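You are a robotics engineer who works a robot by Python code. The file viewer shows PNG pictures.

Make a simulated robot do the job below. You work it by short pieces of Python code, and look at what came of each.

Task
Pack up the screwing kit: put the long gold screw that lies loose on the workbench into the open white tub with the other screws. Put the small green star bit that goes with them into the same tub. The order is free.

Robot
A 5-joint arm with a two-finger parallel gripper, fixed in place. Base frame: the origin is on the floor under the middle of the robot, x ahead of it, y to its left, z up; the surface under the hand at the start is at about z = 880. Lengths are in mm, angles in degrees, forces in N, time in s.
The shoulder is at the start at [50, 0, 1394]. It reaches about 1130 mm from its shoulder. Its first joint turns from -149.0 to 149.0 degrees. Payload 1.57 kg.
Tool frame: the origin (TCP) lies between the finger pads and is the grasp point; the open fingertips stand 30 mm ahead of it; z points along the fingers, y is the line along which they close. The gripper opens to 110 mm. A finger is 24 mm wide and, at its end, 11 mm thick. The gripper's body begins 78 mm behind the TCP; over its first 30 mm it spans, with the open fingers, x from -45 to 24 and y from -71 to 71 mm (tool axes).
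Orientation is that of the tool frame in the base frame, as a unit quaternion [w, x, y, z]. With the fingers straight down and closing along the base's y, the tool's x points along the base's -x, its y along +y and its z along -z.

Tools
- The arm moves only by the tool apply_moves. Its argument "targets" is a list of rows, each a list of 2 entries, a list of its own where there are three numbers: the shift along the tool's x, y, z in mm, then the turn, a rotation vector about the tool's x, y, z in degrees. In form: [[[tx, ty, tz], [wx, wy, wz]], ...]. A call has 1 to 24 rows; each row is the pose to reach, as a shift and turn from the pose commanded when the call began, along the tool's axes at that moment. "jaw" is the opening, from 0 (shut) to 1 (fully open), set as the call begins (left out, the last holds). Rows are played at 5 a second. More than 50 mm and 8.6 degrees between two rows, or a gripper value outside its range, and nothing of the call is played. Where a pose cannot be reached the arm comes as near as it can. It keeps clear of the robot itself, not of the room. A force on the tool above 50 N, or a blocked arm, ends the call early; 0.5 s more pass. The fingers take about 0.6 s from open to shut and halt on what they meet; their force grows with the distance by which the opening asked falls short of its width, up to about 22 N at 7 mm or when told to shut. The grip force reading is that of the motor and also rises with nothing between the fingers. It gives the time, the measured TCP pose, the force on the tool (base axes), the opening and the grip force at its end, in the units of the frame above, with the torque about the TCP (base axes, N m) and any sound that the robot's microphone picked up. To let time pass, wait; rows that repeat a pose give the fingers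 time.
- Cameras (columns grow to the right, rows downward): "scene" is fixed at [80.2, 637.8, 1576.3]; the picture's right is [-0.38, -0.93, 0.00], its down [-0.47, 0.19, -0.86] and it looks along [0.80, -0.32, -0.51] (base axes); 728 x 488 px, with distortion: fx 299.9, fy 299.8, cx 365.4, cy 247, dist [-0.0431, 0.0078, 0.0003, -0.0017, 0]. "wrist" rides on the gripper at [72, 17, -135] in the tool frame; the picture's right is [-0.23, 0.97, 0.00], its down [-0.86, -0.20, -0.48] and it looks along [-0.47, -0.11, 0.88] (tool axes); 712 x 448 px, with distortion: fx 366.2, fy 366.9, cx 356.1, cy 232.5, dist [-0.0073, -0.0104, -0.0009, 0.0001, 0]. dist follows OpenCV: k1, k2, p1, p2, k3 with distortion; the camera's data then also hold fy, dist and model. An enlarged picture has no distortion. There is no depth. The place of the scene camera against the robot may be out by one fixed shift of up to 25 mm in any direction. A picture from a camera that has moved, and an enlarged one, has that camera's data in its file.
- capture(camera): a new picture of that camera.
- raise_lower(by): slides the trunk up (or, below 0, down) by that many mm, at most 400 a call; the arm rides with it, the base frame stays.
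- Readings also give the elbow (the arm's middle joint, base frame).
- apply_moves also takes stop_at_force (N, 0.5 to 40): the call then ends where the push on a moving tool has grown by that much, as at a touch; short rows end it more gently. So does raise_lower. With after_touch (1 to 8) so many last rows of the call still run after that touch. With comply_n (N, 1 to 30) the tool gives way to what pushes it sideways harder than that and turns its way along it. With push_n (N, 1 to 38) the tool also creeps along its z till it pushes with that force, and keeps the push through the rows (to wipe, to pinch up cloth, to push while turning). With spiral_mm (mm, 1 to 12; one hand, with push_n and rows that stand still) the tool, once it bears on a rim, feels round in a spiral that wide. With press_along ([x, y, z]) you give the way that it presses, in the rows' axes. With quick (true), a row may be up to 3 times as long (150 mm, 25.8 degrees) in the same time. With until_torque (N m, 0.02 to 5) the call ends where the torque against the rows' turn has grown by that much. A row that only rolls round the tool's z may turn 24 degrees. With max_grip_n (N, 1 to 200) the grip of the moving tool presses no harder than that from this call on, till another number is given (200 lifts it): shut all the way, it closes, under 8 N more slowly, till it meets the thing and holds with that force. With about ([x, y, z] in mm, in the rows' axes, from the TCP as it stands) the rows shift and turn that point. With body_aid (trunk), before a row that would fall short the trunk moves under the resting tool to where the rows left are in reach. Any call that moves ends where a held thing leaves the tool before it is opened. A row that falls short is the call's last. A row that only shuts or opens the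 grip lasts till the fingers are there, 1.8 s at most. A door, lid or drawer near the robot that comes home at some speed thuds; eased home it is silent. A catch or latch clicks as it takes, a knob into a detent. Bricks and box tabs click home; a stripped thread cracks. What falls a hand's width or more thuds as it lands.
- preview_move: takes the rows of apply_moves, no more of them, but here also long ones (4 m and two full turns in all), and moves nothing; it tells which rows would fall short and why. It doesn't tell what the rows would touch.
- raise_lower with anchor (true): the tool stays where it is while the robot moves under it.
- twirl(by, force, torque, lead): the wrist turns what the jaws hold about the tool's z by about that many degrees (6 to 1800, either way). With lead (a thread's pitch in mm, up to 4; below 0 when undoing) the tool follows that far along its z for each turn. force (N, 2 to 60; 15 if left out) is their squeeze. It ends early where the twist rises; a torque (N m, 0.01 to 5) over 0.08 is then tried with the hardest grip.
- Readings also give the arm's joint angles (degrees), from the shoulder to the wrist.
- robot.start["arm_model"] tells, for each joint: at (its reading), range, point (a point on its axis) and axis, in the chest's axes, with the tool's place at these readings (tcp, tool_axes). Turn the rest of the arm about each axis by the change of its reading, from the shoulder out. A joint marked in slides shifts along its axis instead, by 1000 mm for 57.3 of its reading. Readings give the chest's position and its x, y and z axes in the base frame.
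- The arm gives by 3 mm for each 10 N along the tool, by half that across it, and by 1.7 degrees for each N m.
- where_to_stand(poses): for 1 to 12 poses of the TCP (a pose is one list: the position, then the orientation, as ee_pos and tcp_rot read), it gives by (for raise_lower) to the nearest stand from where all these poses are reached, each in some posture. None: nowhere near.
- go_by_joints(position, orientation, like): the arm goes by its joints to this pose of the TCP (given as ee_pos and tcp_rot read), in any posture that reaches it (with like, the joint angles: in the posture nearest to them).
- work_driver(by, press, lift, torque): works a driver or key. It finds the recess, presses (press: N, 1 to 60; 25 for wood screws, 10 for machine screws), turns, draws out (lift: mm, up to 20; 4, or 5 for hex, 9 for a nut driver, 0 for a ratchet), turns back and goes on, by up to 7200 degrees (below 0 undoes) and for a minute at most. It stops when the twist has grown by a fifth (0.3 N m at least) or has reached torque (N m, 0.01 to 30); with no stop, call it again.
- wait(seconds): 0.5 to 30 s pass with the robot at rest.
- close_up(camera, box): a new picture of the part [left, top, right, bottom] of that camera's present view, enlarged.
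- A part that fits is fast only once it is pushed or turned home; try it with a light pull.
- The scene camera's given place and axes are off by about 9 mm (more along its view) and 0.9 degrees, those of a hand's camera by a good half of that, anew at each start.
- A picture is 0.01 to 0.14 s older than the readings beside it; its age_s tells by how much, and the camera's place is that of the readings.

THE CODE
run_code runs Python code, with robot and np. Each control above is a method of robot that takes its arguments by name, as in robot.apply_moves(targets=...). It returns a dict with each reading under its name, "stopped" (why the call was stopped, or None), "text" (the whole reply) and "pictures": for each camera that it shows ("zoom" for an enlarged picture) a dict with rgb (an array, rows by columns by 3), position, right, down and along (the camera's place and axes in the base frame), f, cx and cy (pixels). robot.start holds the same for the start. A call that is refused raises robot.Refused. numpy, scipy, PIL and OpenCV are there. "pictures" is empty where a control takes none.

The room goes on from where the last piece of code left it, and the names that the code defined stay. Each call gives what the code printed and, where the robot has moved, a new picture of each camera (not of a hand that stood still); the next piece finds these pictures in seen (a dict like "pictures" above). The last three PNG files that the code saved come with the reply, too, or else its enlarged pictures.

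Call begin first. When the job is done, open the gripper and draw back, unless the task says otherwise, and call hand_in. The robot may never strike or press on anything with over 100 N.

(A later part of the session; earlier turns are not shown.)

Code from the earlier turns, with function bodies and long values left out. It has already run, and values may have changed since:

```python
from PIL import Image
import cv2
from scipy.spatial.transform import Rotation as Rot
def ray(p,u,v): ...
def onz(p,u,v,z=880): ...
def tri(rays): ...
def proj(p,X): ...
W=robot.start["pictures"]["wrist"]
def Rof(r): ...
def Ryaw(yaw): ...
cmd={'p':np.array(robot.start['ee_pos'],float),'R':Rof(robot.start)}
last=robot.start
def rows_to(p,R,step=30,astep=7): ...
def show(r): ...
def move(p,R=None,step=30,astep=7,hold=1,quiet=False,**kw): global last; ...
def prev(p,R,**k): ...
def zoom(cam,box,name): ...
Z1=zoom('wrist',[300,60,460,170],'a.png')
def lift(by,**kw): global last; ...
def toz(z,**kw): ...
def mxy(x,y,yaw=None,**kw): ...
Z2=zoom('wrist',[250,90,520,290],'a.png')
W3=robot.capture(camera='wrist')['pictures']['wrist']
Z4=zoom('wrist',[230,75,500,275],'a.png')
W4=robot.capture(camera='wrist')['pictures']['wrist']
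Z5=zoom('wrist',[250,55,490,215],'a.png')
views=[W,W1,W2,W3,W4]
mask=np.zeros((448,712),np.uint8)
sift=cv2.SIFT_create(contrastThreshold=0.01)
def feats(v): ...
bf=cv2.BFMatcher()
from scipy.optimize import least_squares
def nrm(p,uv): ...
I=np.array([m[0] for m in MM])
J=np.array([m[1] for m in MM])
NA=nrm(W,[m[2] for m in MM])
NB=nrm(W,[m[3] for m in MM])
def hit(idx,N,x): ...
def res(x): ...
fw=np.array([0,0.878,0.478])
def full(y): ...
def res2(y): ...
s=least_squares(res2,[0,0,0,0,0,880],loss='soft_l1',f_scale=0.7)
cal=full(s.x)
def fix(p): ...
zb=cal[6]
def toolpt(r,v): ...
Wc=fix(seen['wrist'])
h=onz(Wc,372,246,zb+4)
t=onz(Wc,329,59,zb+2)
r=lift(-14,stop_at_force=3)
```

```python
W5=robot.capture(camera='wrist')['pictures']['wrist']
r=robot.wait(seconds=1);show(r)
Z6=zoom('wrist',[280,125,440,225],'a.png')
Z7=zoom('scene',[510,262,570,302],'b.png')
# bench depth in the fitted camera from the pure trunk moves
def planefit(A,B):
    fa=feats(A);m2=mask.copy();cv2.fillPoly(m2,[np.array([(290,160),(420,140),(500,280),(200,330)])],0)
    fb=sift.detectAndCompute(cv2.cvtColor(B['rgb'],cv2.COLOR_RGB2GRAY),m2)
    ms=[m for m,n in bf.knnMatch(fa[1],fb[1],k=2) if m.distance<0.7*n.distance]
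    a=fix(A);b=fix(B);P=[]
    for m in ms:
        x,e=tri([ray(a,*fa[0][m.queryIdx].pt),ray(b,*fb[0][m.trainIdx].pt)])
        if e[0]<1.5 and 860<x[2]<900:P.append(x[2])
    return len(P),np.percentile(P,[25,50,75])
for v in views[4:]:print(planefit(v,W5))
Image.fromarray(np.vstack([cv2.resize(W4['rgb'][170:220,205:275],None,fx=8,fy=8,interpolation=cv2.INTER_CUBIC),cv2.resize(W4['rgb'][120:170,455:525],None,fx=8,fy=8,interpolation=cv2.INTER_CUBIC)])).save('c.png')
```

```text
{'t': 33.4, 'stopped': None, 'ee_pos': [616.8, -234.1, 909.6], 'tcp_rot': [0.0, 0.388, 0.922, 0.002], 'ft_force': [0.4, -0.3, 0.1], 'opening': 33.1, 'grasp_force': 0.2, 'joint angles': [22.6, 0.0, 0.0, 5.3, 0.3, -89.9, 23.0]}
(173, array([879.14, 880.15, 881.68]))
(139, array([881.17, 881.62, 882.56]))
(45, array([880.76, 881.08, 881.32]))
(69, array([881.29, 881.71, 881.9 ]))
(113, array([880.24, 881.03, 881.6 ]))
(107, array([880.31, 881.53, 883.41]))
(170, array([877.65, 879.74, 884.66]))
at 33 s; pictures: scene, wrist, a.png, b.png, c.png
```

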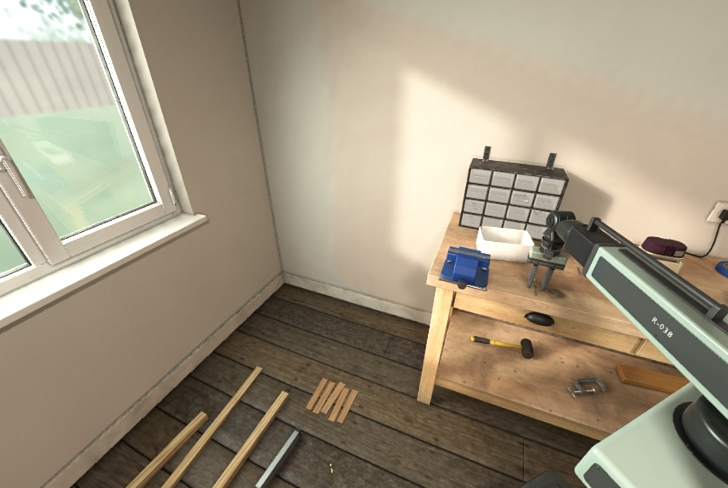

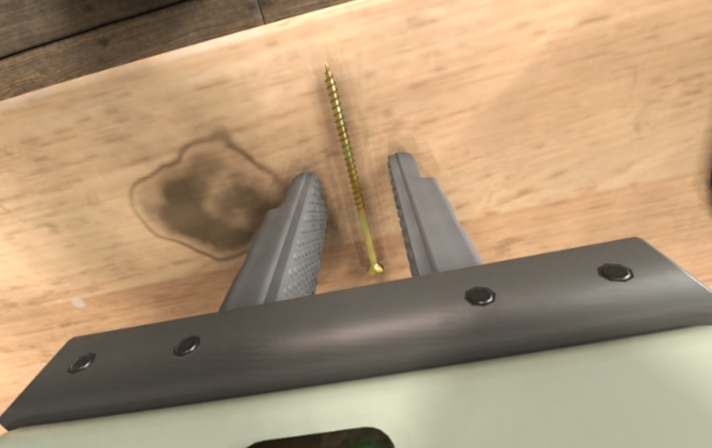

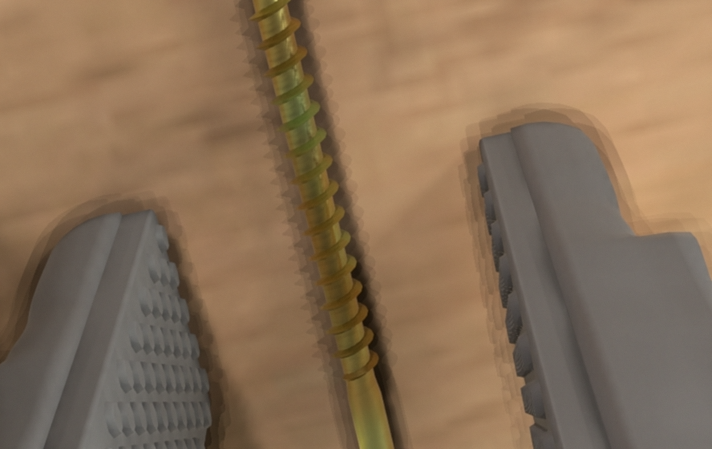

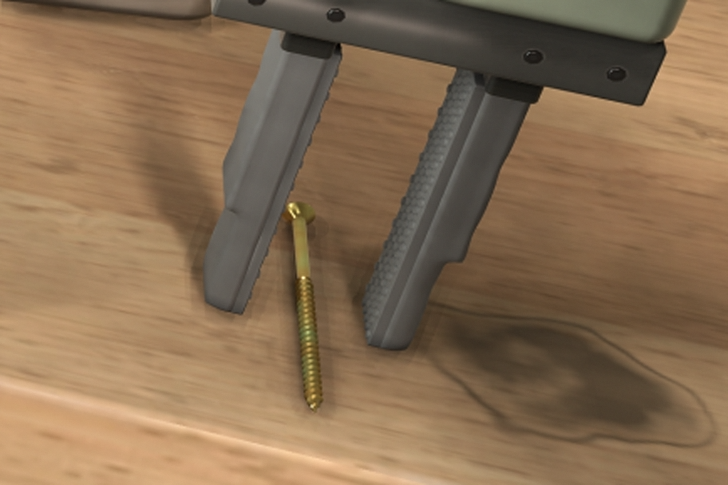

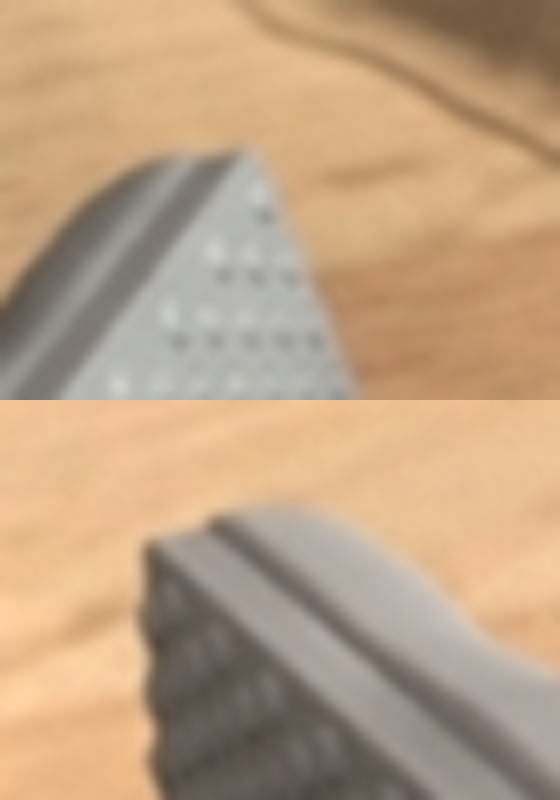

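```python
Wo=dict(W5)
for z in (876,878,880,882,884,886):
    a=onz(fix(Wo),235.4,188.2,z);b=onz(fix(Wo),473.1,137.1,z)
    c=onz(fix(Z6),153,210,z);d=onz(fix(Z6),480,140,z)
    print(z,np.linalg.norm(a-b),np.linalg.norm(c-d),np.linalg.norm(a-b)-np.linalg.norm(c-d),Rof(last).T@((c+d)/2-last['ee_pos']))
Wc=fix(W5);h=onz(Wc,375,268,885);t=onz(Wc,326,62,882);print(Rof(last).T@(h-last['ee_pos']),Rof(last).T@(t-last['ee_pos']))
```

```text
876 116.14801545855224 35.964856619059645 80.18315883949259 [ 9.5  -1.32 33.51]
878 114.77246513967538 35.53917387809244 79.23329126158293 [10.13 -1.15 31.51]
880 113.39691482079849 35.11349113712516 78.28342368367333 [10.77 -0.98 29.51]
882 112.0213645019215 34.68780839615796 77.33355610576353 [11.4  -0.81 27.51]
884 110.64581418304456 34.26212565519076 76.3836885278538 [12.03 -0.63 25.52]
886 109.27026386416757 33.83644291422349 75.43382094994408 [12.67 -0.46 23.52]
[-45.41  -0.82  24.43] [55.07 -1.06 27.58]
at 33 s; pictures: none, as the robot has not moved
```

```python
cmd['p']=np.array(last['ee_pos'],float);cmd['R']=Rof(last)
still=[[[0,0,0],[0,0,0]]]
r=robot.apply_moves(targets=still*3,jaw=0.12);show(r)
r=robot.apply_moves(targets=still*6,jaw=0.0);show(r);last=r
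Z=zoom('wrist',[260,40,460,290],'a.png')
Z7=zoom('scene',[510,262,570,302],'b.png')
```

```text
{'t': 34.4, 'stopped': None, 'ee_pos': [616.8, -234.1, 909.6], 'tcp_rot': [0.0, 0.388, 0.922, 0.002], 'ft_force': [0.1, -0.2, -0.3], 'opening': 13.1, 'grasp_force': 0.0, 'joint angles': [22.6, 0.0, 0.0, 5.3, 0.3, -89.9, 23.0]}
{'t': 36.1, 'stopped': None, 'ee_pos': [616.8, -234.1, 909.6], 'tcp_rot': [0.0, 0.388, 0.922, 0.002], 'ft_force': [0.3, 0.6, 0.4], 'opening': 3.0, 'grasp_force': 22.0, 'joint angles': [22.6, 0.0, 0.0, 5.3, 0.3, -89.9, 22.9]}
at 36 s; pictures: scene, wrist, a.png, b.png
```

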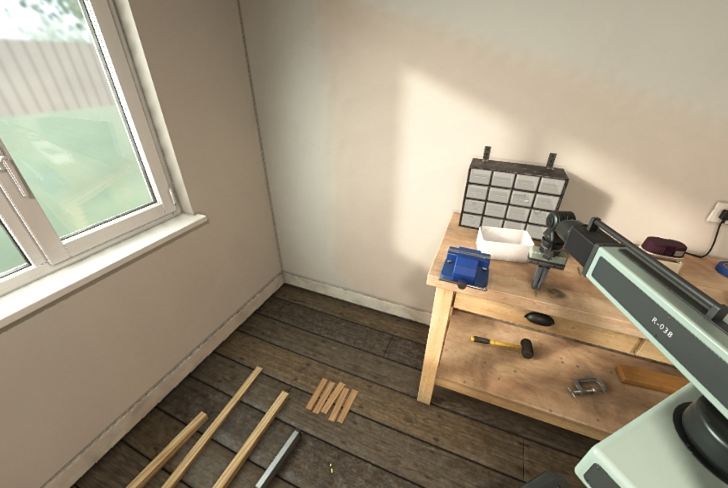

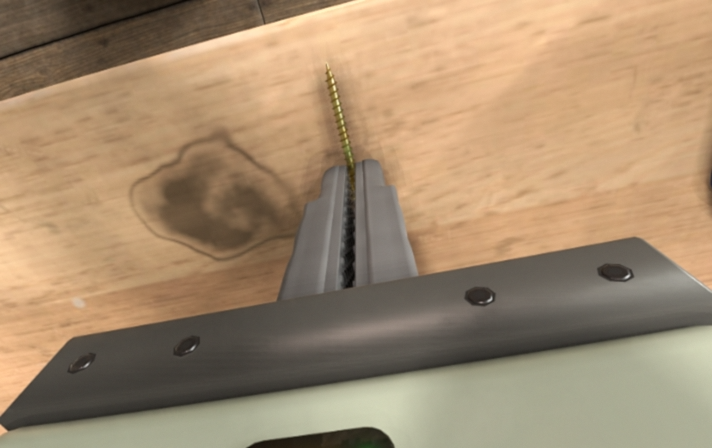

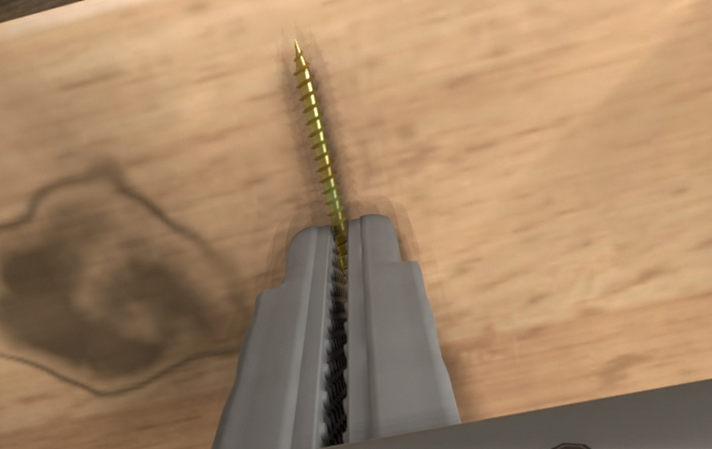

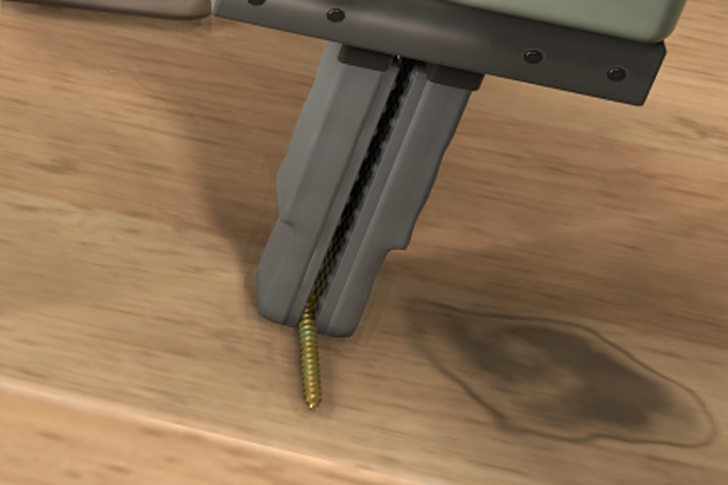

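```python
r=lift(20)
Z7=zoom('scene',[510,255,570,295],'b.png')
Z=zoom('wrist',[260,40,460,290],'a.png')
```

```text
{'t': 37.1, 'stopped': None, 'ee_pos': [618.0, -234.6, 930.3], 'tcp_rot': [0.0, 0.388, 0.922, 0.002], 'ft_force': [0.4, 1.1, -0.3], 'opening': 3.0, 'grasp_force': 21.9, 'joint angles': [22.6, 0.0, 0.0, 5.3, 0.3, -89.9, 23.0]}
at 37 s; pictures: scene, wrist, b.png, a.png
```

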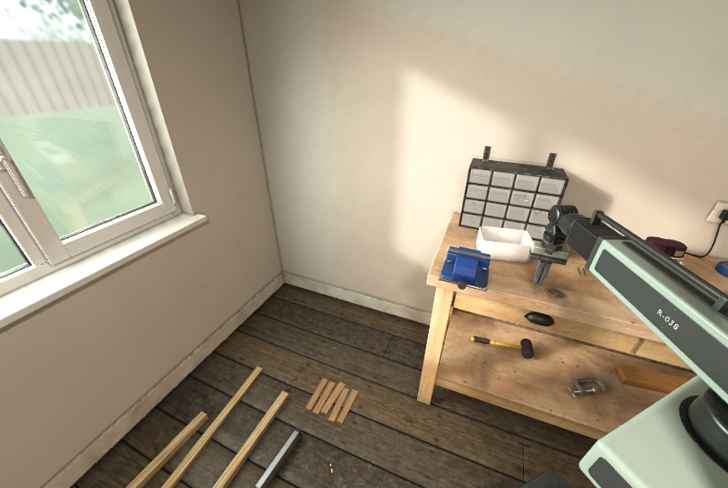

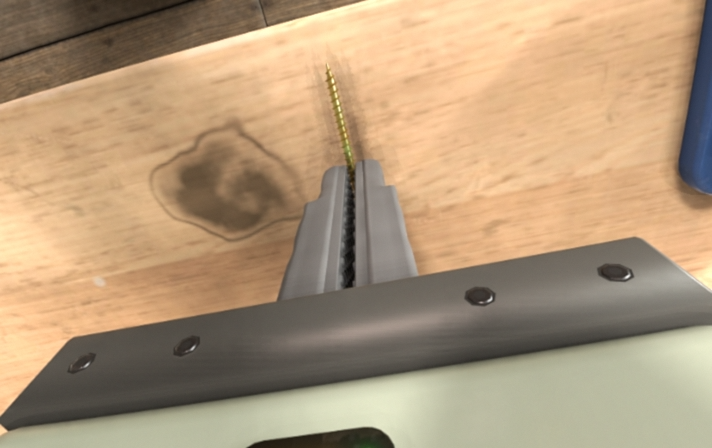

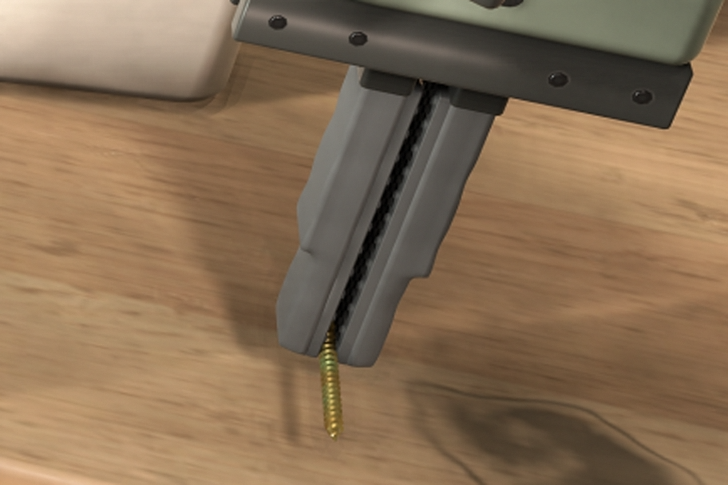

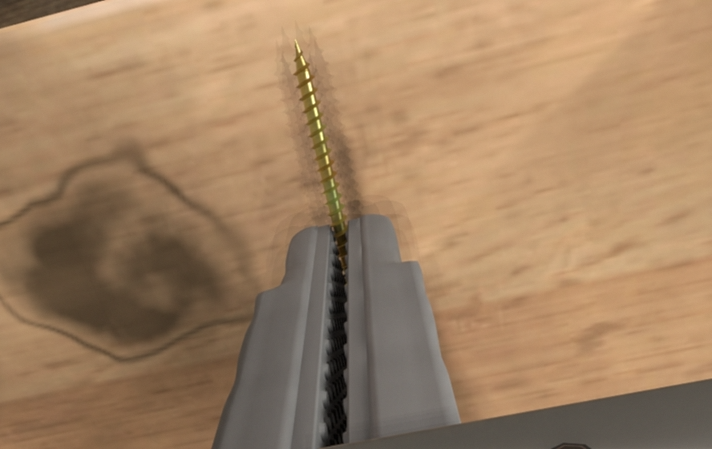

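```python
r=toz(1050)
cmd['R']=Ryaw(-45.6)
prev([854,-296,cmd['p'][2]],-34,step=15)
r=mxy(854,-296,-34,step=15,hold=3)
Z8=zoom('wrist',[130,0,570,280],'a.png')
Z7=zoom('scene',[450,180,590,280],'b.png')
```

```text
{'t': 39.0, 'stopped': None, 'ee_pos': [616.8, -234.4, 1050.3], 'tcp_rot': [0.0, 0.388, 0.922, 0.002], 'ft_force': [-0.6, 0.9, -0.3], 'opening': 3.0, 'grasp_force': 21.7, 'joint angles': [22.6, 0.0, 0.0, 5.3, 0.3, -89.9, 23.0]}
every row is in reach
{'t': 43.1, 'stopped': None, 'ee_pos': [852.0, -295.5, 1049.5], 'tcp_rot': [0.001, 0.294, 0.956, 0.0], 'ft_force': [0.0, 0.7, -0.4], 'opening': 3.0, 'grasp_force': 21.4, 'joint angles': [20.3, 0.0, 0.0, 19.2, 0.0, -89.8, 14.0]}
at 43 s; pictures: scene, wrist, a.png, b.png
```

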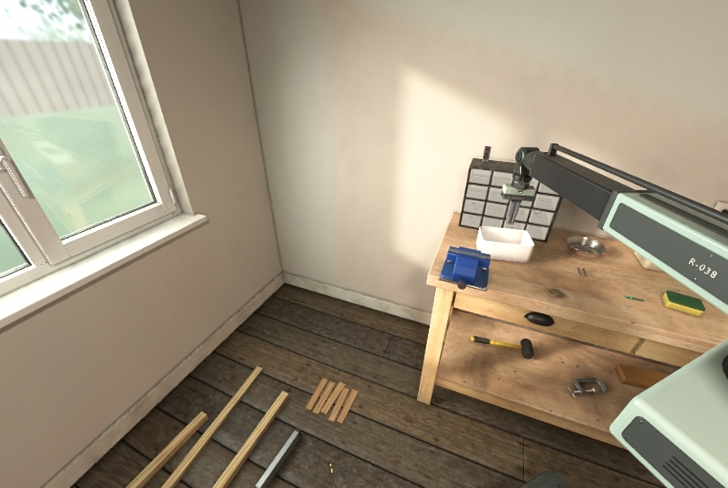

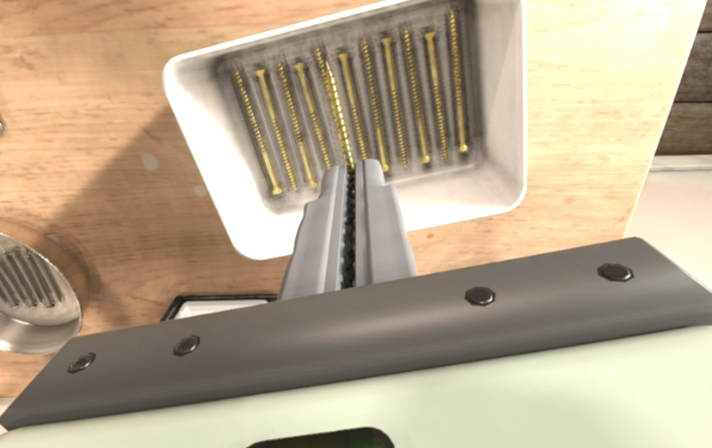

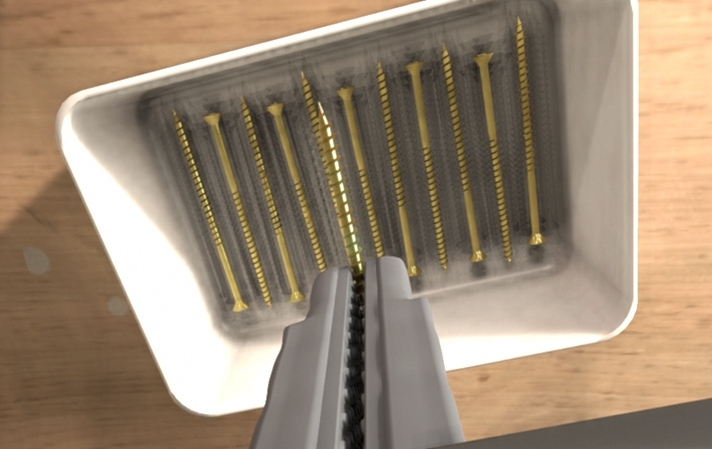

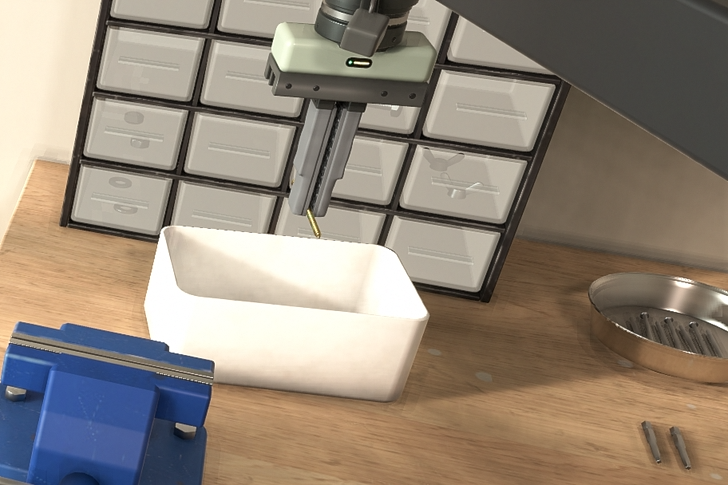

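```python
a=fix(Z8)
def T(X): return Rof(last).T@(np.array(X)-last['ee_pos'])
for p8,p4,p2 in [((239,307),(236,297),(173,233)),((296,297),(289,287),(223,253)),((477,257),(451,249),(375,305)),((536,240),(504,235),(423,318))]:
    x,e=tri([ray(a,*p8),ray(fix(Z4),*p4),ray(fix(Z2),*p2)]);print(x,e,T(x))
for uv in [(174,110),(212,119),(346,92),(484,60),(519,16)]:print('near',T(onz(a,*uv,887)))
for uv in [(150,105),(535,5),(565,265),(232,337)]:print('floor',T(onz(a,*uv,884)))
for uv in [(75,97),(400,8),(215,414),(610,339),(60,140),(637,300)]:print('rim',T(onz(a,*uv,960)))
print(tri([ray(a,185,405),ray(fix(Z4),200,385),ray(fix(Z2),119,310)]))
```

```text
[ 839.5  -383.56  893.39] [1.08, 1.4, 0.4] [-38.85 -79.96 156.14]
[ 858.81 -358.74  891.34] [1.2, 1.44, 0.38] [-40.87 -48.58 158.21]
[ 912.69 -277.56  891.13] [0.56, 0.79, 0.25] [-39.82  48.85 158.48]
[ 927.61 -250.79  892.62] [0.77, 1.37, 0.8] [-37.12  79.38 156.99]
near [ 60.86 -79.59 162.34]
near [ 53.28 -63.64 162.36]
near [ 50.46   0.49 162.4 ]
near [ 49.33  64.09 162.44]
near [ 62.78  81.08 162.43]
floor [ 65.35 -90.71 165.32]
floor [ 65.34  88.98 165.43]
floor [-56.61  94.7  165.66]
floor [-57.61 -92.87 165.56]
rim [ 73.18 -88.89  89.31]
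rim [73.94 26.72 89.37]
rim [-62.12 -86.45  89.57]
rim [-63.42  90.84  89.67]
rim [  61.45 -100.57   89.32]
rim [-47.75 102.1   89.65]
(array([ 842.01, -401.31,  971.49]), [2.32, 0.14, 2.19])
at 43 s; pictures: none, as the robot has not moved
```

```python
r=toz(985)
r=toz(945)
r=toz(932)
Z9=zoom('wrist',[180,0,540,230],'a.png')
```

```text
{'t': 44.4, 'stopped': None, 'ee_pos': [852.6, -296.5, 985.7], 'tcp_rot': [0.0, 0.294, 0.956, 0.001], 'ft_force': [0.5, -0.4, -0.2], 'opening': 3.0, 'grasp_force': 21.9, 'joint angles': [20.3, 0.0, 0.0, 19.2, 0.1, -89.8, 13.9]}
{'t': 45.5, 'stopped': None, 'ee_pos': [852.8, -297.5, 945.2], 'tcp_rot': [0.0, 0.294, 0.956, 0.001], 'ft_force': [-0.2, -0.3, -0.6], 'opening': 3.0, 'grasp_force': 21.7, 'joint angles': [20.3, 0.0, 0.0, 19.2, 0.0, -89.8, 14.0]}
{'t': 46.2, 'stopped': None, 'ee_pos': [852.2, -296.1, 931.0], 'tcp_rot': [0.0, 0.294, 0.956, 0.001], 'ft_force': [0.5, -0.7, -0.6], 'opening': 3.0, 'grasp_force': 21.9, 'joint angles': [20.3, 0.0, 0.0, 19.2, 0.0, -89.8, 13.9]}
at 46 s; pictures: scene, wrist, a.png
```

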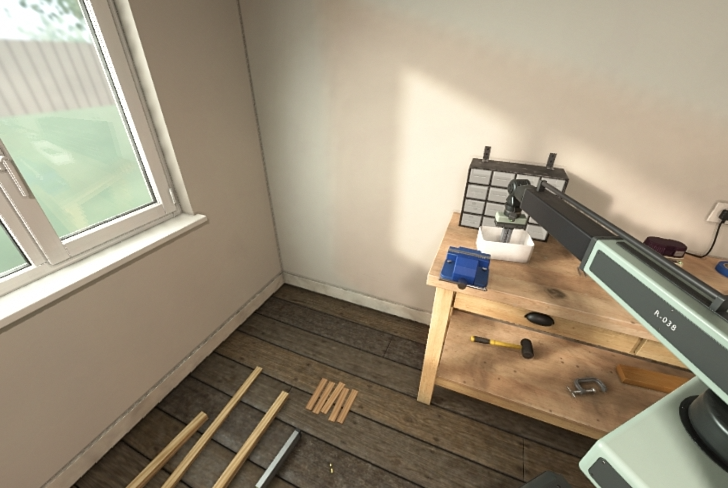

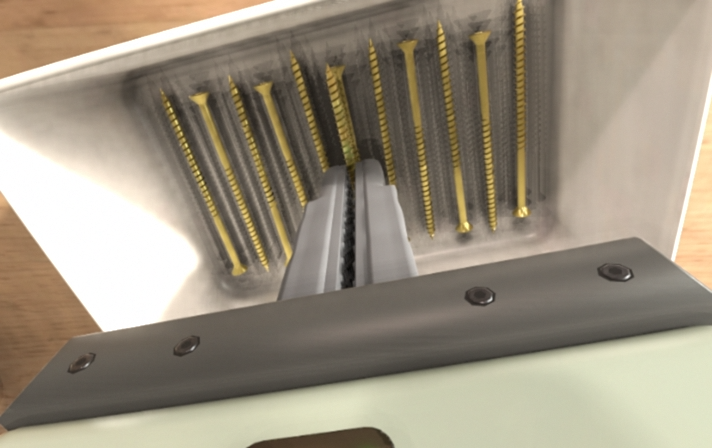

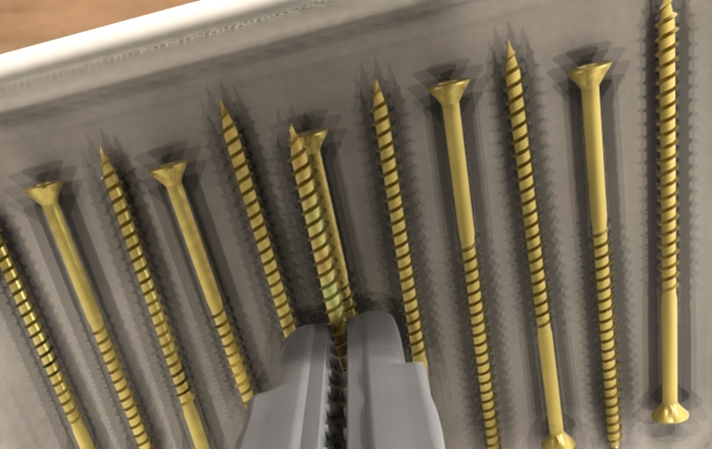

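```python
p=cmd['p']+cmd['R']@np.array([0,-7,0.])
r=mxy(p[0],p[1],step=4,hold=2)
r=robot.apply_moves(targets=still*5,jaw=0.2);show(r);last=r;print(r['text'])
r=toz(1050)
Z9=zoom('wrist',[130,0,570,280],'a.png')
```

```text
{'t': 47.1, 'stopped': None, 'ee_pos': [847.9, -302.5, 930.7], 'tcp_rot': [0.0, 0.294, 0.956, 0.001], 'ft_force': [0.1, -0.4, -0.2], 'opening': 3.0, 'grasp_force': 21.9, 'joint angles': [20.8, 0.0, 0.0, 19.1, 0.0, -89.8, 13.5]}
{'t': 48.7, 'stopped': None, 'ee_pos': [848.4, -302.9, 932.1], 'tcp_rot': [0.001, 0.29, 0.957, 0.001], 'ft_force': [-1.1, 1.2, -0.6], 'opening': 21.9, 'grasp_force': 0.0, 'joint angles': [20.8, 0.0, 0.0, 19.1, 0.0, -89.8, 13.0]}
t: 48.7
ee_pos: [848.4, -302.9, 932.1]
tcp_rot: [0.001, 0.29, 0.957, 0.001]
ft_force: [-1.1, 1.2, -0.6]
mean force: [0.14, -0.04, 0.17]
ft_torque: [-0.02, -0.04, -0.02]
opening: 21.9
grasp_force: 0.0
joint angles: [20.8, 0.0, 0.0, 19.1, 0.0, -89.8, 13.0]
elbow: [755.9, -267.4, 1169.4]
joints allow a turn about the tool's z of: [160.0, -180.0]
trunk travel left (down, up): [-664.0, 306.0]
chest position: [0.5, 0.5, 1170.8]
chest axes: [[1.0, 0.0, -0.0001], [0.0, 1.0, 0.0], [0.0001, 0.0, 1.0]]
stops so far: 1, the hardest at 94 N
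{'t': 50.6, 'stopped': None, 'ee_pos': [848.6, -302.7, 1048.1], 'tcp_rot': [0.001, 0.29, 0.957, 0.0], 'ft_force': [0.3, 0.1, -0.2], 'opening': 21.9, 'grasp_force': 0.1, 'joint angles': [20.8, 0.0, 0.0, 19.1, 0.0, -89.8, 13.0]}
at 51 s; pictures: scene, wrist, a.png
```

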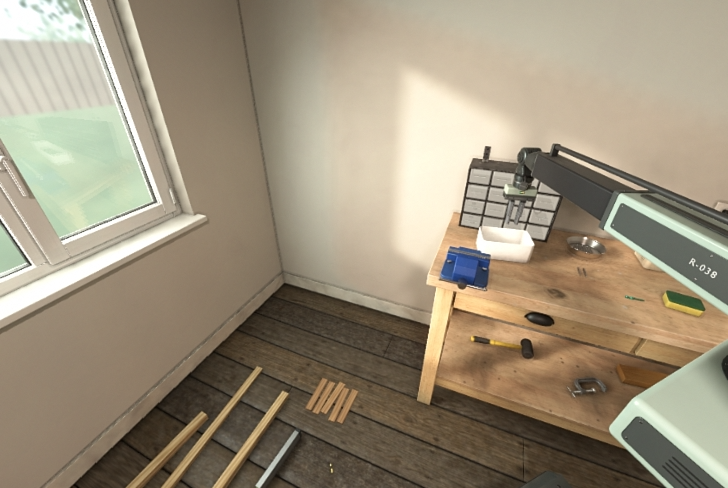

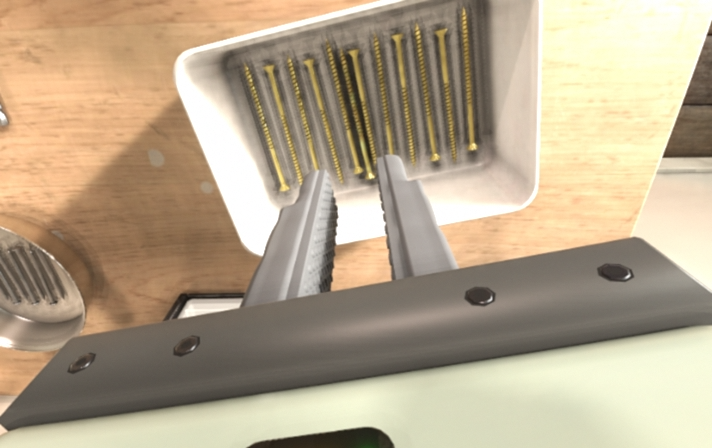

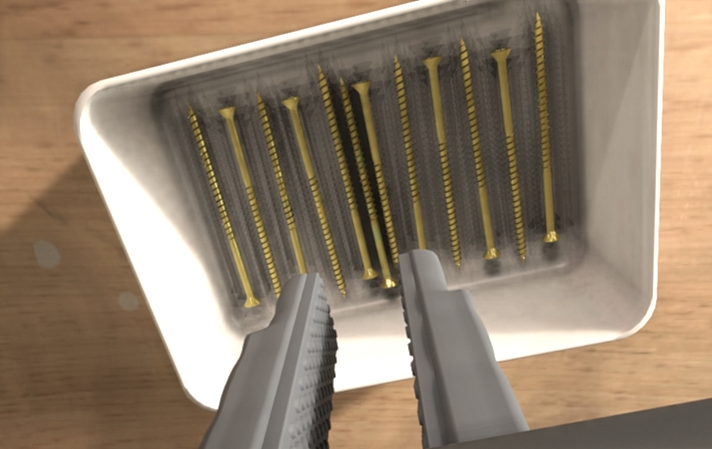

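```python
cmd['R']=Ryaw(-34)
r=mxy(640,-380,0,step=25)
r=mxy(434,-512,45,step=25,jaw=0.3,hold=2)
Z10=zoom('wrist',[270,60,430,160],'a.png')
```

```text
{'t': 53.0, 'stopped': None, 'ee_pos': [638.1, -380.8, 1049.0], 'tcp_rot': [0.001, -0.001, 1.0, 0.002], 'ft_force': [-0.5, 0.2, 0.4], 'opening': 21.9, 'grasp_force': 0.0, 'joint angles': [33.0, 0.0, 0.0, 10.4, 0.3, -90.1, -33.1]}
{'t': 55.6, 'stopped': None, 'ee_pos': [431.9, -512.7, 1049.3], 'tcp_rot': [0.003, -0.383, 0.924, -0.001], 'ft_force': [0.1, -0.2, -0.3], 'opening': 33.1, 'grasp_force': 0.0, 'joint angles': [53.3, 0.0, 0.0, 6.8, 0.2, -89.8, -98.3]}
at 56 s; pictures: scene, wrist, a.png
```

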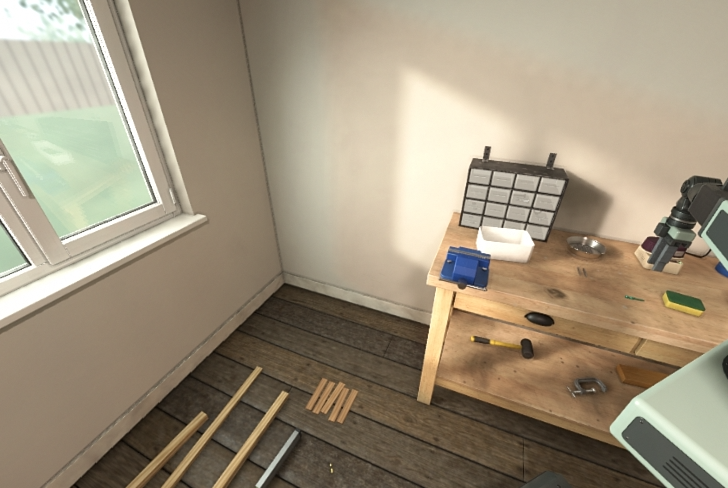

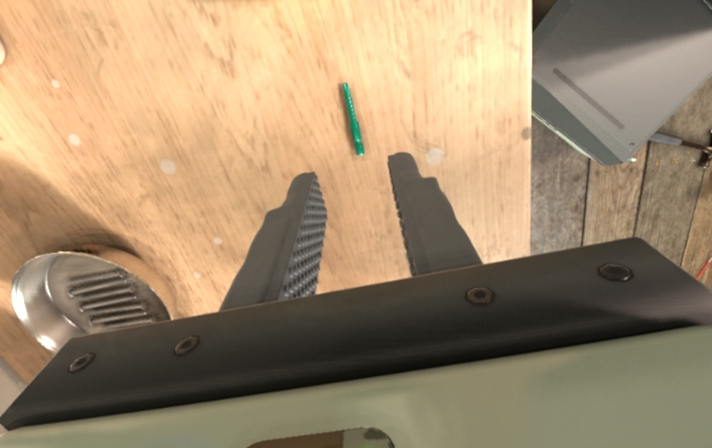

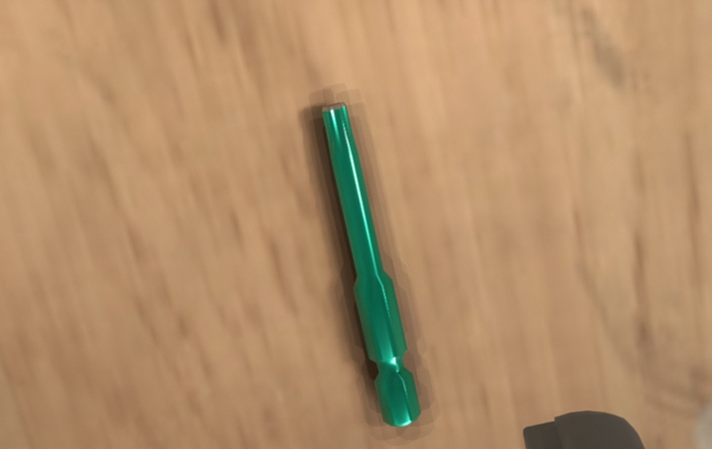

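```python
a=fix(Z10);zb=881.3
t=onz(a,334,104,zb+3);h=onz(a,403,425,zb+3);print(t,h,np.linalg.norm(h-t),np.degrees(np.arctan2(*(h-t)[1::-1])))
c=t+(h-t)*0.62;yawb=float(np.degrees(np.arctan2(*(h-t)[1::-1])));print(c,T(c))
r=mxy(c[0],c[1],yawb,hold=2)
r=toz(940)
r=toz(922)
Z11=zoom('wrist',[270,110,440,240],'a.png')
```

```text
[ 411.88 -534.51  884.3 ] [ 453.25 -493.89  884.3 ] 57.97399137346988 44.47667381766621
[ 437.53 -509.33  884.3 ] [ -5.57  -0.92 165.03]
{'t': 56.5, 'stopped': None, 'ee_pos': [436.9, -509.3, 1049.6], 'tcp_rot': [0.001, -0.377, 0.926, -0.001], 'ft_force': [0.2, 0.9, 0.5], 'opening': 33.1, 'grasp_force': 0.1, 'joint angles': [52.9, 0.0, 0.0, 6.8, 0.1, -89.8, -97.3]}
{'t': 58.2, 'stopped': None, 'ee_pos': [436.0, -508.8, 940.0], 'tcp_rot': [0.001, -0.377, 0.926, -0.001], 'ft_force': [-0.1, 0.4, -0.7], 'opening': 33.1, 'grasp_force': 0.0, 'joint angles': [52.9, 0.0, 0.0, 6.8, 0.1, -89.8, -97.4]}
{'t': 59.1, 'stopped': None, 'ee_pos': [436.3, -508.7, 922.5], 'tcp_rot': [0.001, -0.377, 0.926, -0.001], 'ft_force': [0.6, 0.0, 0.5], 'opening': 33.1, 'grasp_force': 0.0, 'joint angles': [52.9, 0.0, 0.0, 6.8, 0.1, -89.8, -97.4]}
at 59 s; pictures: scene, wrist, a.png
```

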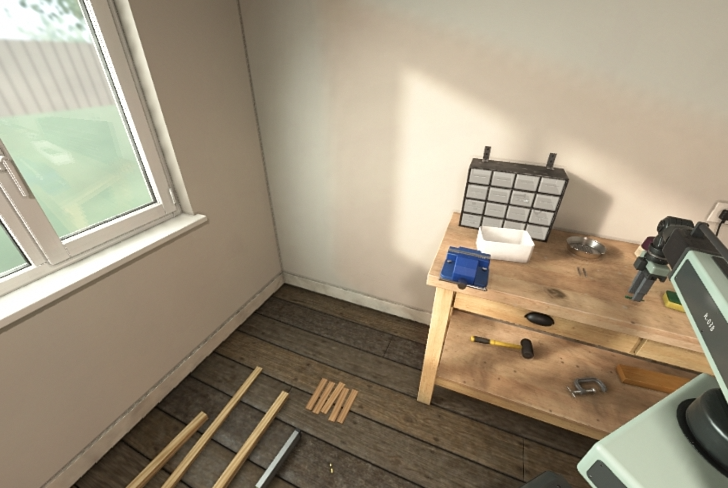

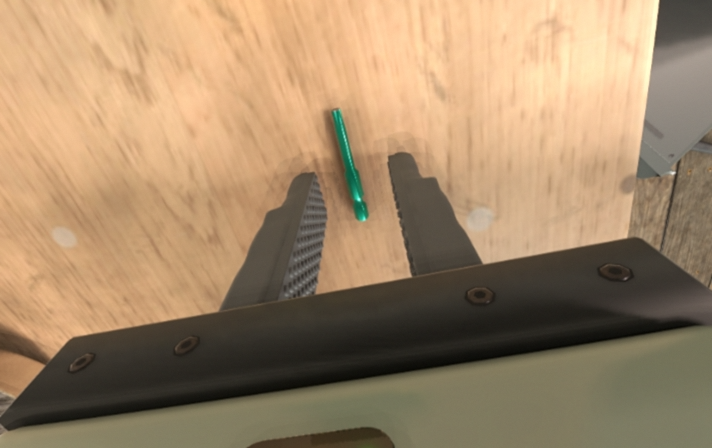

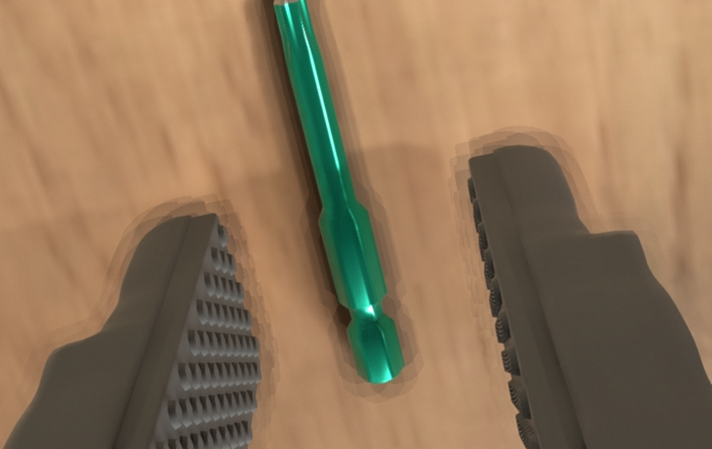

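```python
a=fix(Z11);print(T(onz(a,290,2,zb+3)),T(onz(a,381,382,zb+3)))
print(last['chest position'])
for by in (-5,-3):
    r=lift(by);print(r['chest position'])
Z11=zoom('wrist',[270,110,440,240],'a.png')
```

```text
[35.54 -2.1  38.17] [-21.74  -2.18  38.23]
[0.4, 1.3, 1160.5]
{'t': 59.8, 'stopped': None, 'ee_pos': [436.6, -509.3, 916.9], 'tcp_rot': [0.001, -0.377, 0.926, -0.001], 'ft_force': [0.1, -0.7, 0.0], 'opening': 33.1, 'grasp_force': 0.0, 'joint angles': [52.9, 0.0, 0.0, 6.8, 0.1, -89.8, -97.4]}
[1.0, -0.5, 1153.8]
{'t': 60.4, 'stopped': None, 'ee_pos': [436.4, -509.4, 912.9], 'tcp_rot': [0.001, -0.377, 0.926, -0.001], 'ft_force': [0.1, -0.4, -0.7], 'opening': 33.1, 'grasp_force': 0.0, 'joint angles': [52.9, 0.0, 0.0, 6.8, 0.1, -89.8, -97.4]}
[0.0, -0.1, 1151.7]
at 60 s; pictures: scene, wrist, a.png
```

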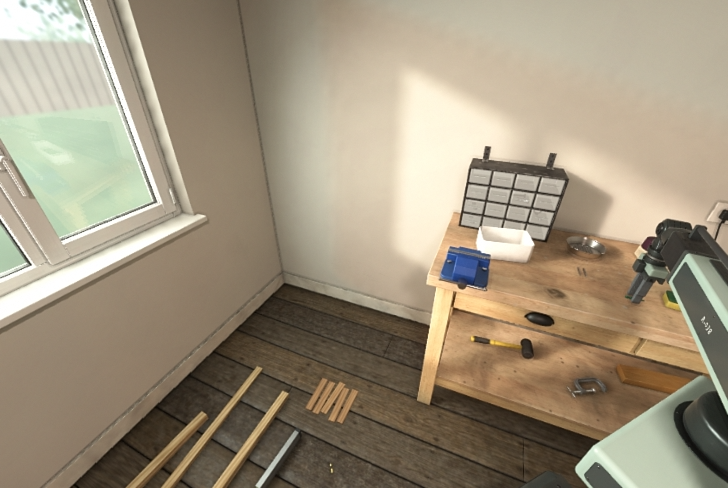

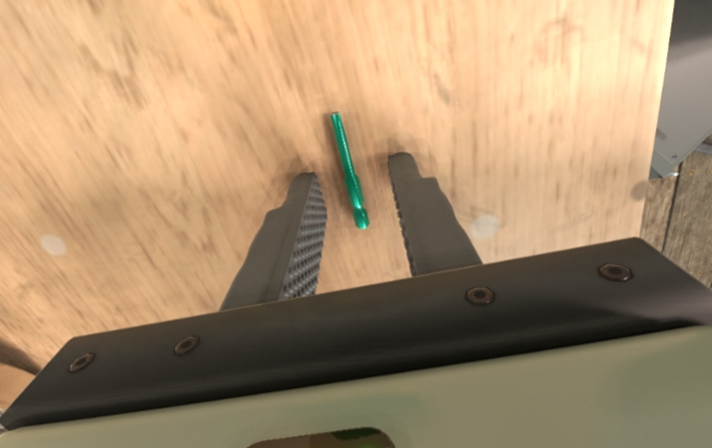

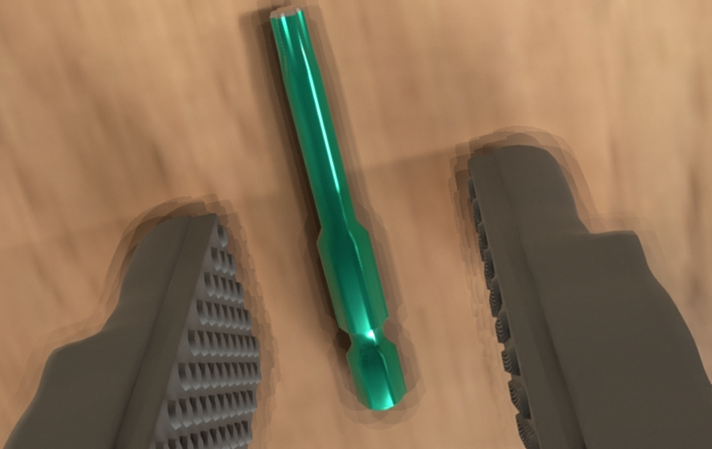

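```python
r=lift(-1.5);print(r['chest position'])
r=lift(-1.0);print(r['chest position'])
if abs(r['ft_force'][2])<3 and not r['stopped']:
    r=robot.apply_moves(targets=still*3,jaw=0.13);show(r)
    r=robot.apply_moves(targets=still*6,jaw=0.0);show(r);last=r
Z11=zoom('wrist',[270,100,440,230],'a.png')
Z7=zoom('scene',[605,275,665,315],'b.png')
```

```text
{'t': 61.0, 'stopped': None, 'ee_pos': [436.8, -509.3, 911.6], 'tcp_rot': [0.001, -0.377, 0.926, -0.001], 'ft_force': [1.2, -0.3, 0.0], 'opening': 33.1, 'grasp_force': 0.1, 'joint angles': [52.9, 0.0, 0.0, 6.8, 0.1, -89.8, -97.4]}
[-0.9, -0.2, 1149.9]
{'t': 61.5, 'stopped': None, 'ee_pos': [435.6, -509.7, 910.6], 'tcp_rot': [0.001, -0.377, 0.926, -0.001], 'ft_force': [0.6, -0.1, -0.3], 'opening': 33.1, 'grasp_force': 0.0, 'joint angles': [52.9, 0.0, 0.0, 6.8, 0.1, -89.8, -97.4]}
[-0.0, -0.9, 1148.9]
{'t': 62.7, 'stopped': None, 'ee_pos': [435.5, -509.7, 910.8], 'tcp_rot': [0.001, -0.377, 0.926, -0.001], 'ft_force': [0.8, -0.1, 0.1], 'opening': 13.7, 'grasp_force': 0.0, 'joint angles': [52.9, 0.0, 0.0, 6.8, 0.1, -89.8, -97.4]}
{'t': 64.5, 'stopped': None, 'ee_pos': [435.5, -509.7, 910.8], 'tcp_rot': [0.001, -0.377, 0.926, -0.001], 'ft_force': [-0.2, -0.3, 0.1], 'opening': 6.0, 'grasp_force': 21.4, 'joint angles': [52.9, 0.0, 0.0, 6.8, 0.1, -89.8, -97.4]}
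at 65 s; pictures: scene, wrist, a.png, b.png
```

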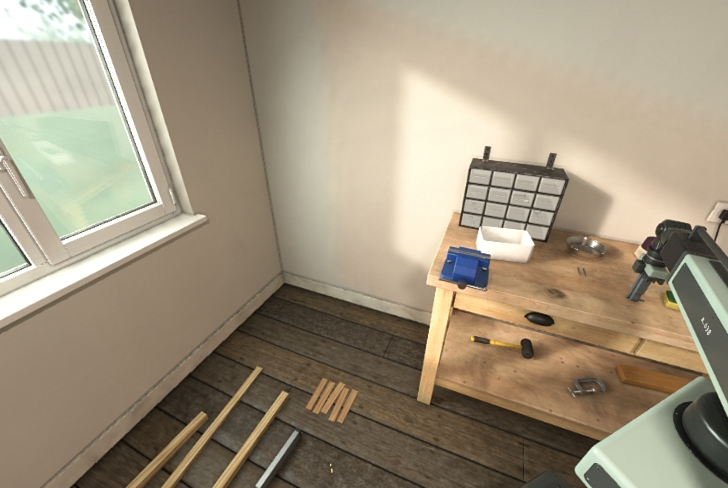

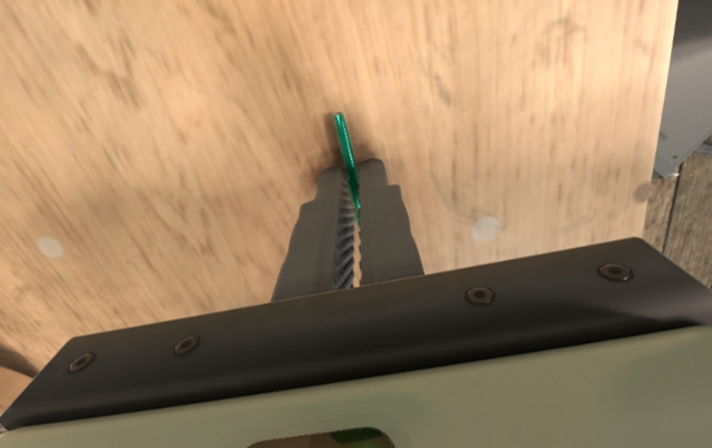

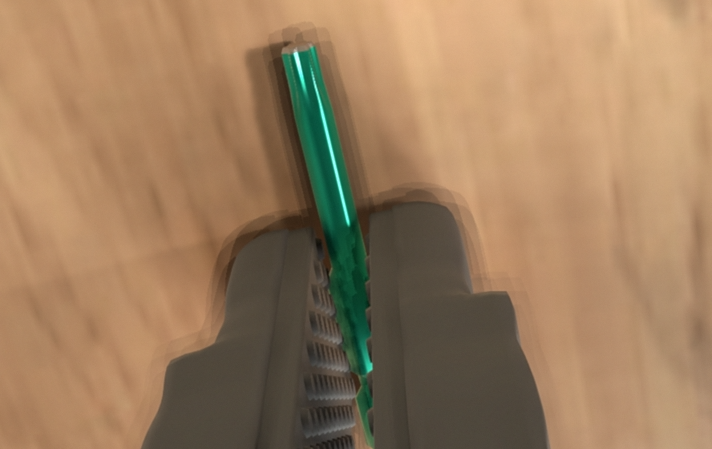

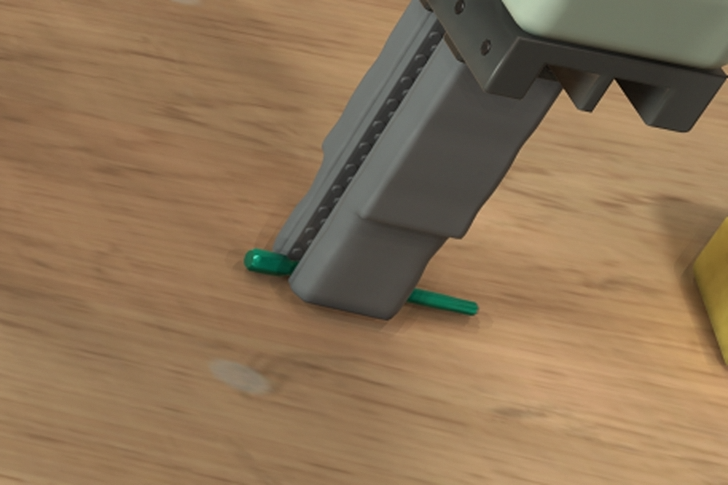

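```python
r=lift(20)
Z11=zoom('wrist',[270,100,440,230],'a.png')
if r['opening']>4.5 and not r['stopped']:
    r=toz(1050)
Z12=zoom('wrist',[270,100,440,230],'b.png')
```

```text
{'t': 65.4, 'stopped': None, 'ee_pos': [435.8, -510.1, 931.5], 'tcp_rot': [0.001, -0.377, 0.926, -0.001], 'ft_force': [-0.2, -0.2, -0.2], 'opening': 6.0, 'grasp_force': 22.3, 'joint angles': [52.9, 0.0, 0.0, 6.8, 0.1, -89.8, -97.4]}
{'t': 67.3, 'stopped': None, 'ee_pos': [436.9, -509.3, 1048.7], 'tcp_rot': [0.001, -0.377, 0.926, -0.001], 'ft_force': [-0.5, -0.1, -0.7], 'opening': 6.0, 'grasp_force': 21.8, 'joint angles': [52.9, 0.0, 0.0, 6.8, 0.1, -89.8, -97.4]}
at 67 s; pictures: scene, wrist, a.png, b.png
```

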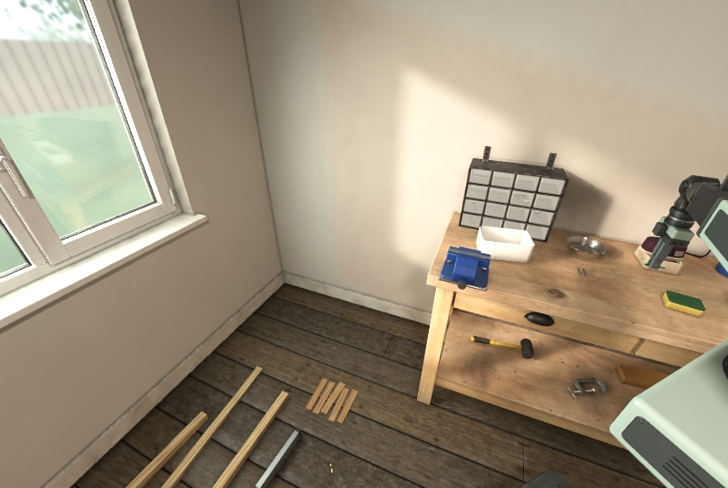

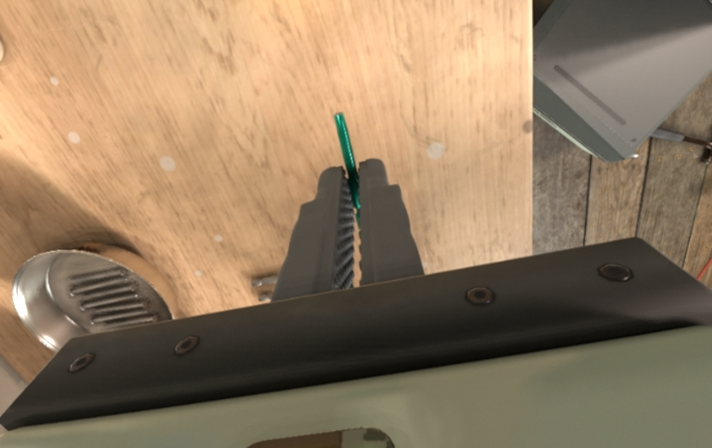

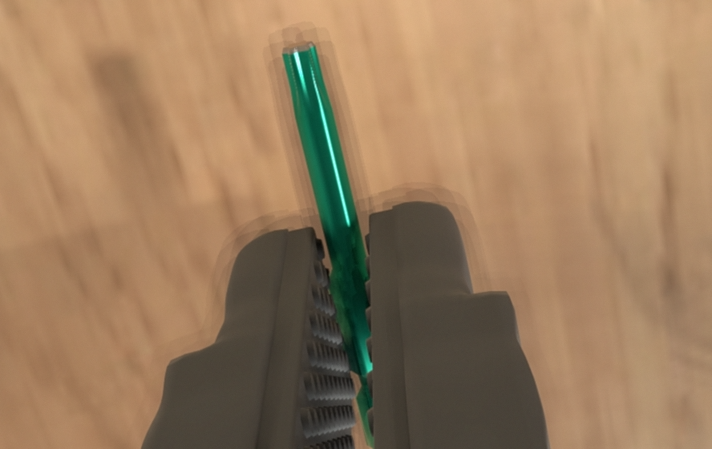

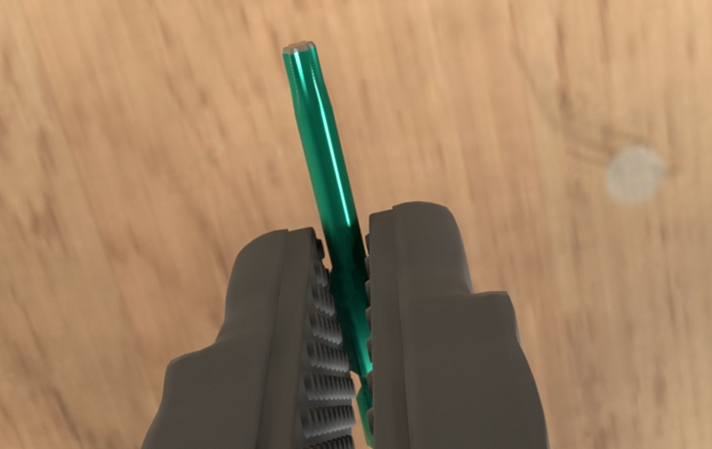

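```python
r=mxy(640,-380,0,step=15)
r=mxy(866,-275,-34,step=15,hold=3)
if r['opening']>4.5 and not r['stopped']:
    r=toz(985); r=toz(945)
Z13=zoom('wrist',[180,0,540,230],'a.png')
```

```text
{'t': 71.2, 'stopped': None, 'ee_pos': [638.9, -379.0, 1049.9], 'tcp_rot': [0.002, 0.0, 1.0, 0.001], 'ft_force': [-0.4, 0.2, -0.6], 'opening': 6.0, 'grasp_force': 21.9, 'joint angles': [32.9, 0.0, 0.0, 10.3, 0.3, -89.9, -32.9]}
{'t': 75.3, 'stopped': None, 'ee_pos': [864.4, -275.5, 1050.2], 'tcp_rot': [-0.001, 0.291, 0.957, 0.002], 'ft_force': [0.6, -0.3, 0.3], 'opening': 6.0, 'grasp_force': 22.1, 'joint angles': [18.7, 0.0, 0.0, 19.5, 0.3, -90.0, 15.1]}
{'t': 76.6, 'stopped': None, 'ee_pos': [865.2, -276.0, 984.7], 'tcp_rot': [-0.001, 0.291, 0.957, 0.002], 'ft_force': [0.1, 0.1, -0.2], 'opening': 6.0, 'grasp_force': 22.0, 'joint angles': [18.7, 0.0, 0.0, 19.5, 0.3, -90.0, 15.1]}
{'t': 77.7, 'stopped': None, 'ee_pos': [865.7, -274.8, 945.3], 'tcp_rot': [-0.001, 0.291, 0.957, 0.002], 'ft_force': [0.1, 0.5, 0.3], 'opening': 6.0, 'grasp_force': 22.3, 'joint angles': [18.7, 0.0, 0.0, 19.5, 0.3, -90.0, 15.1]}
at 78 s; pictures: scene, wrist, a.png
```

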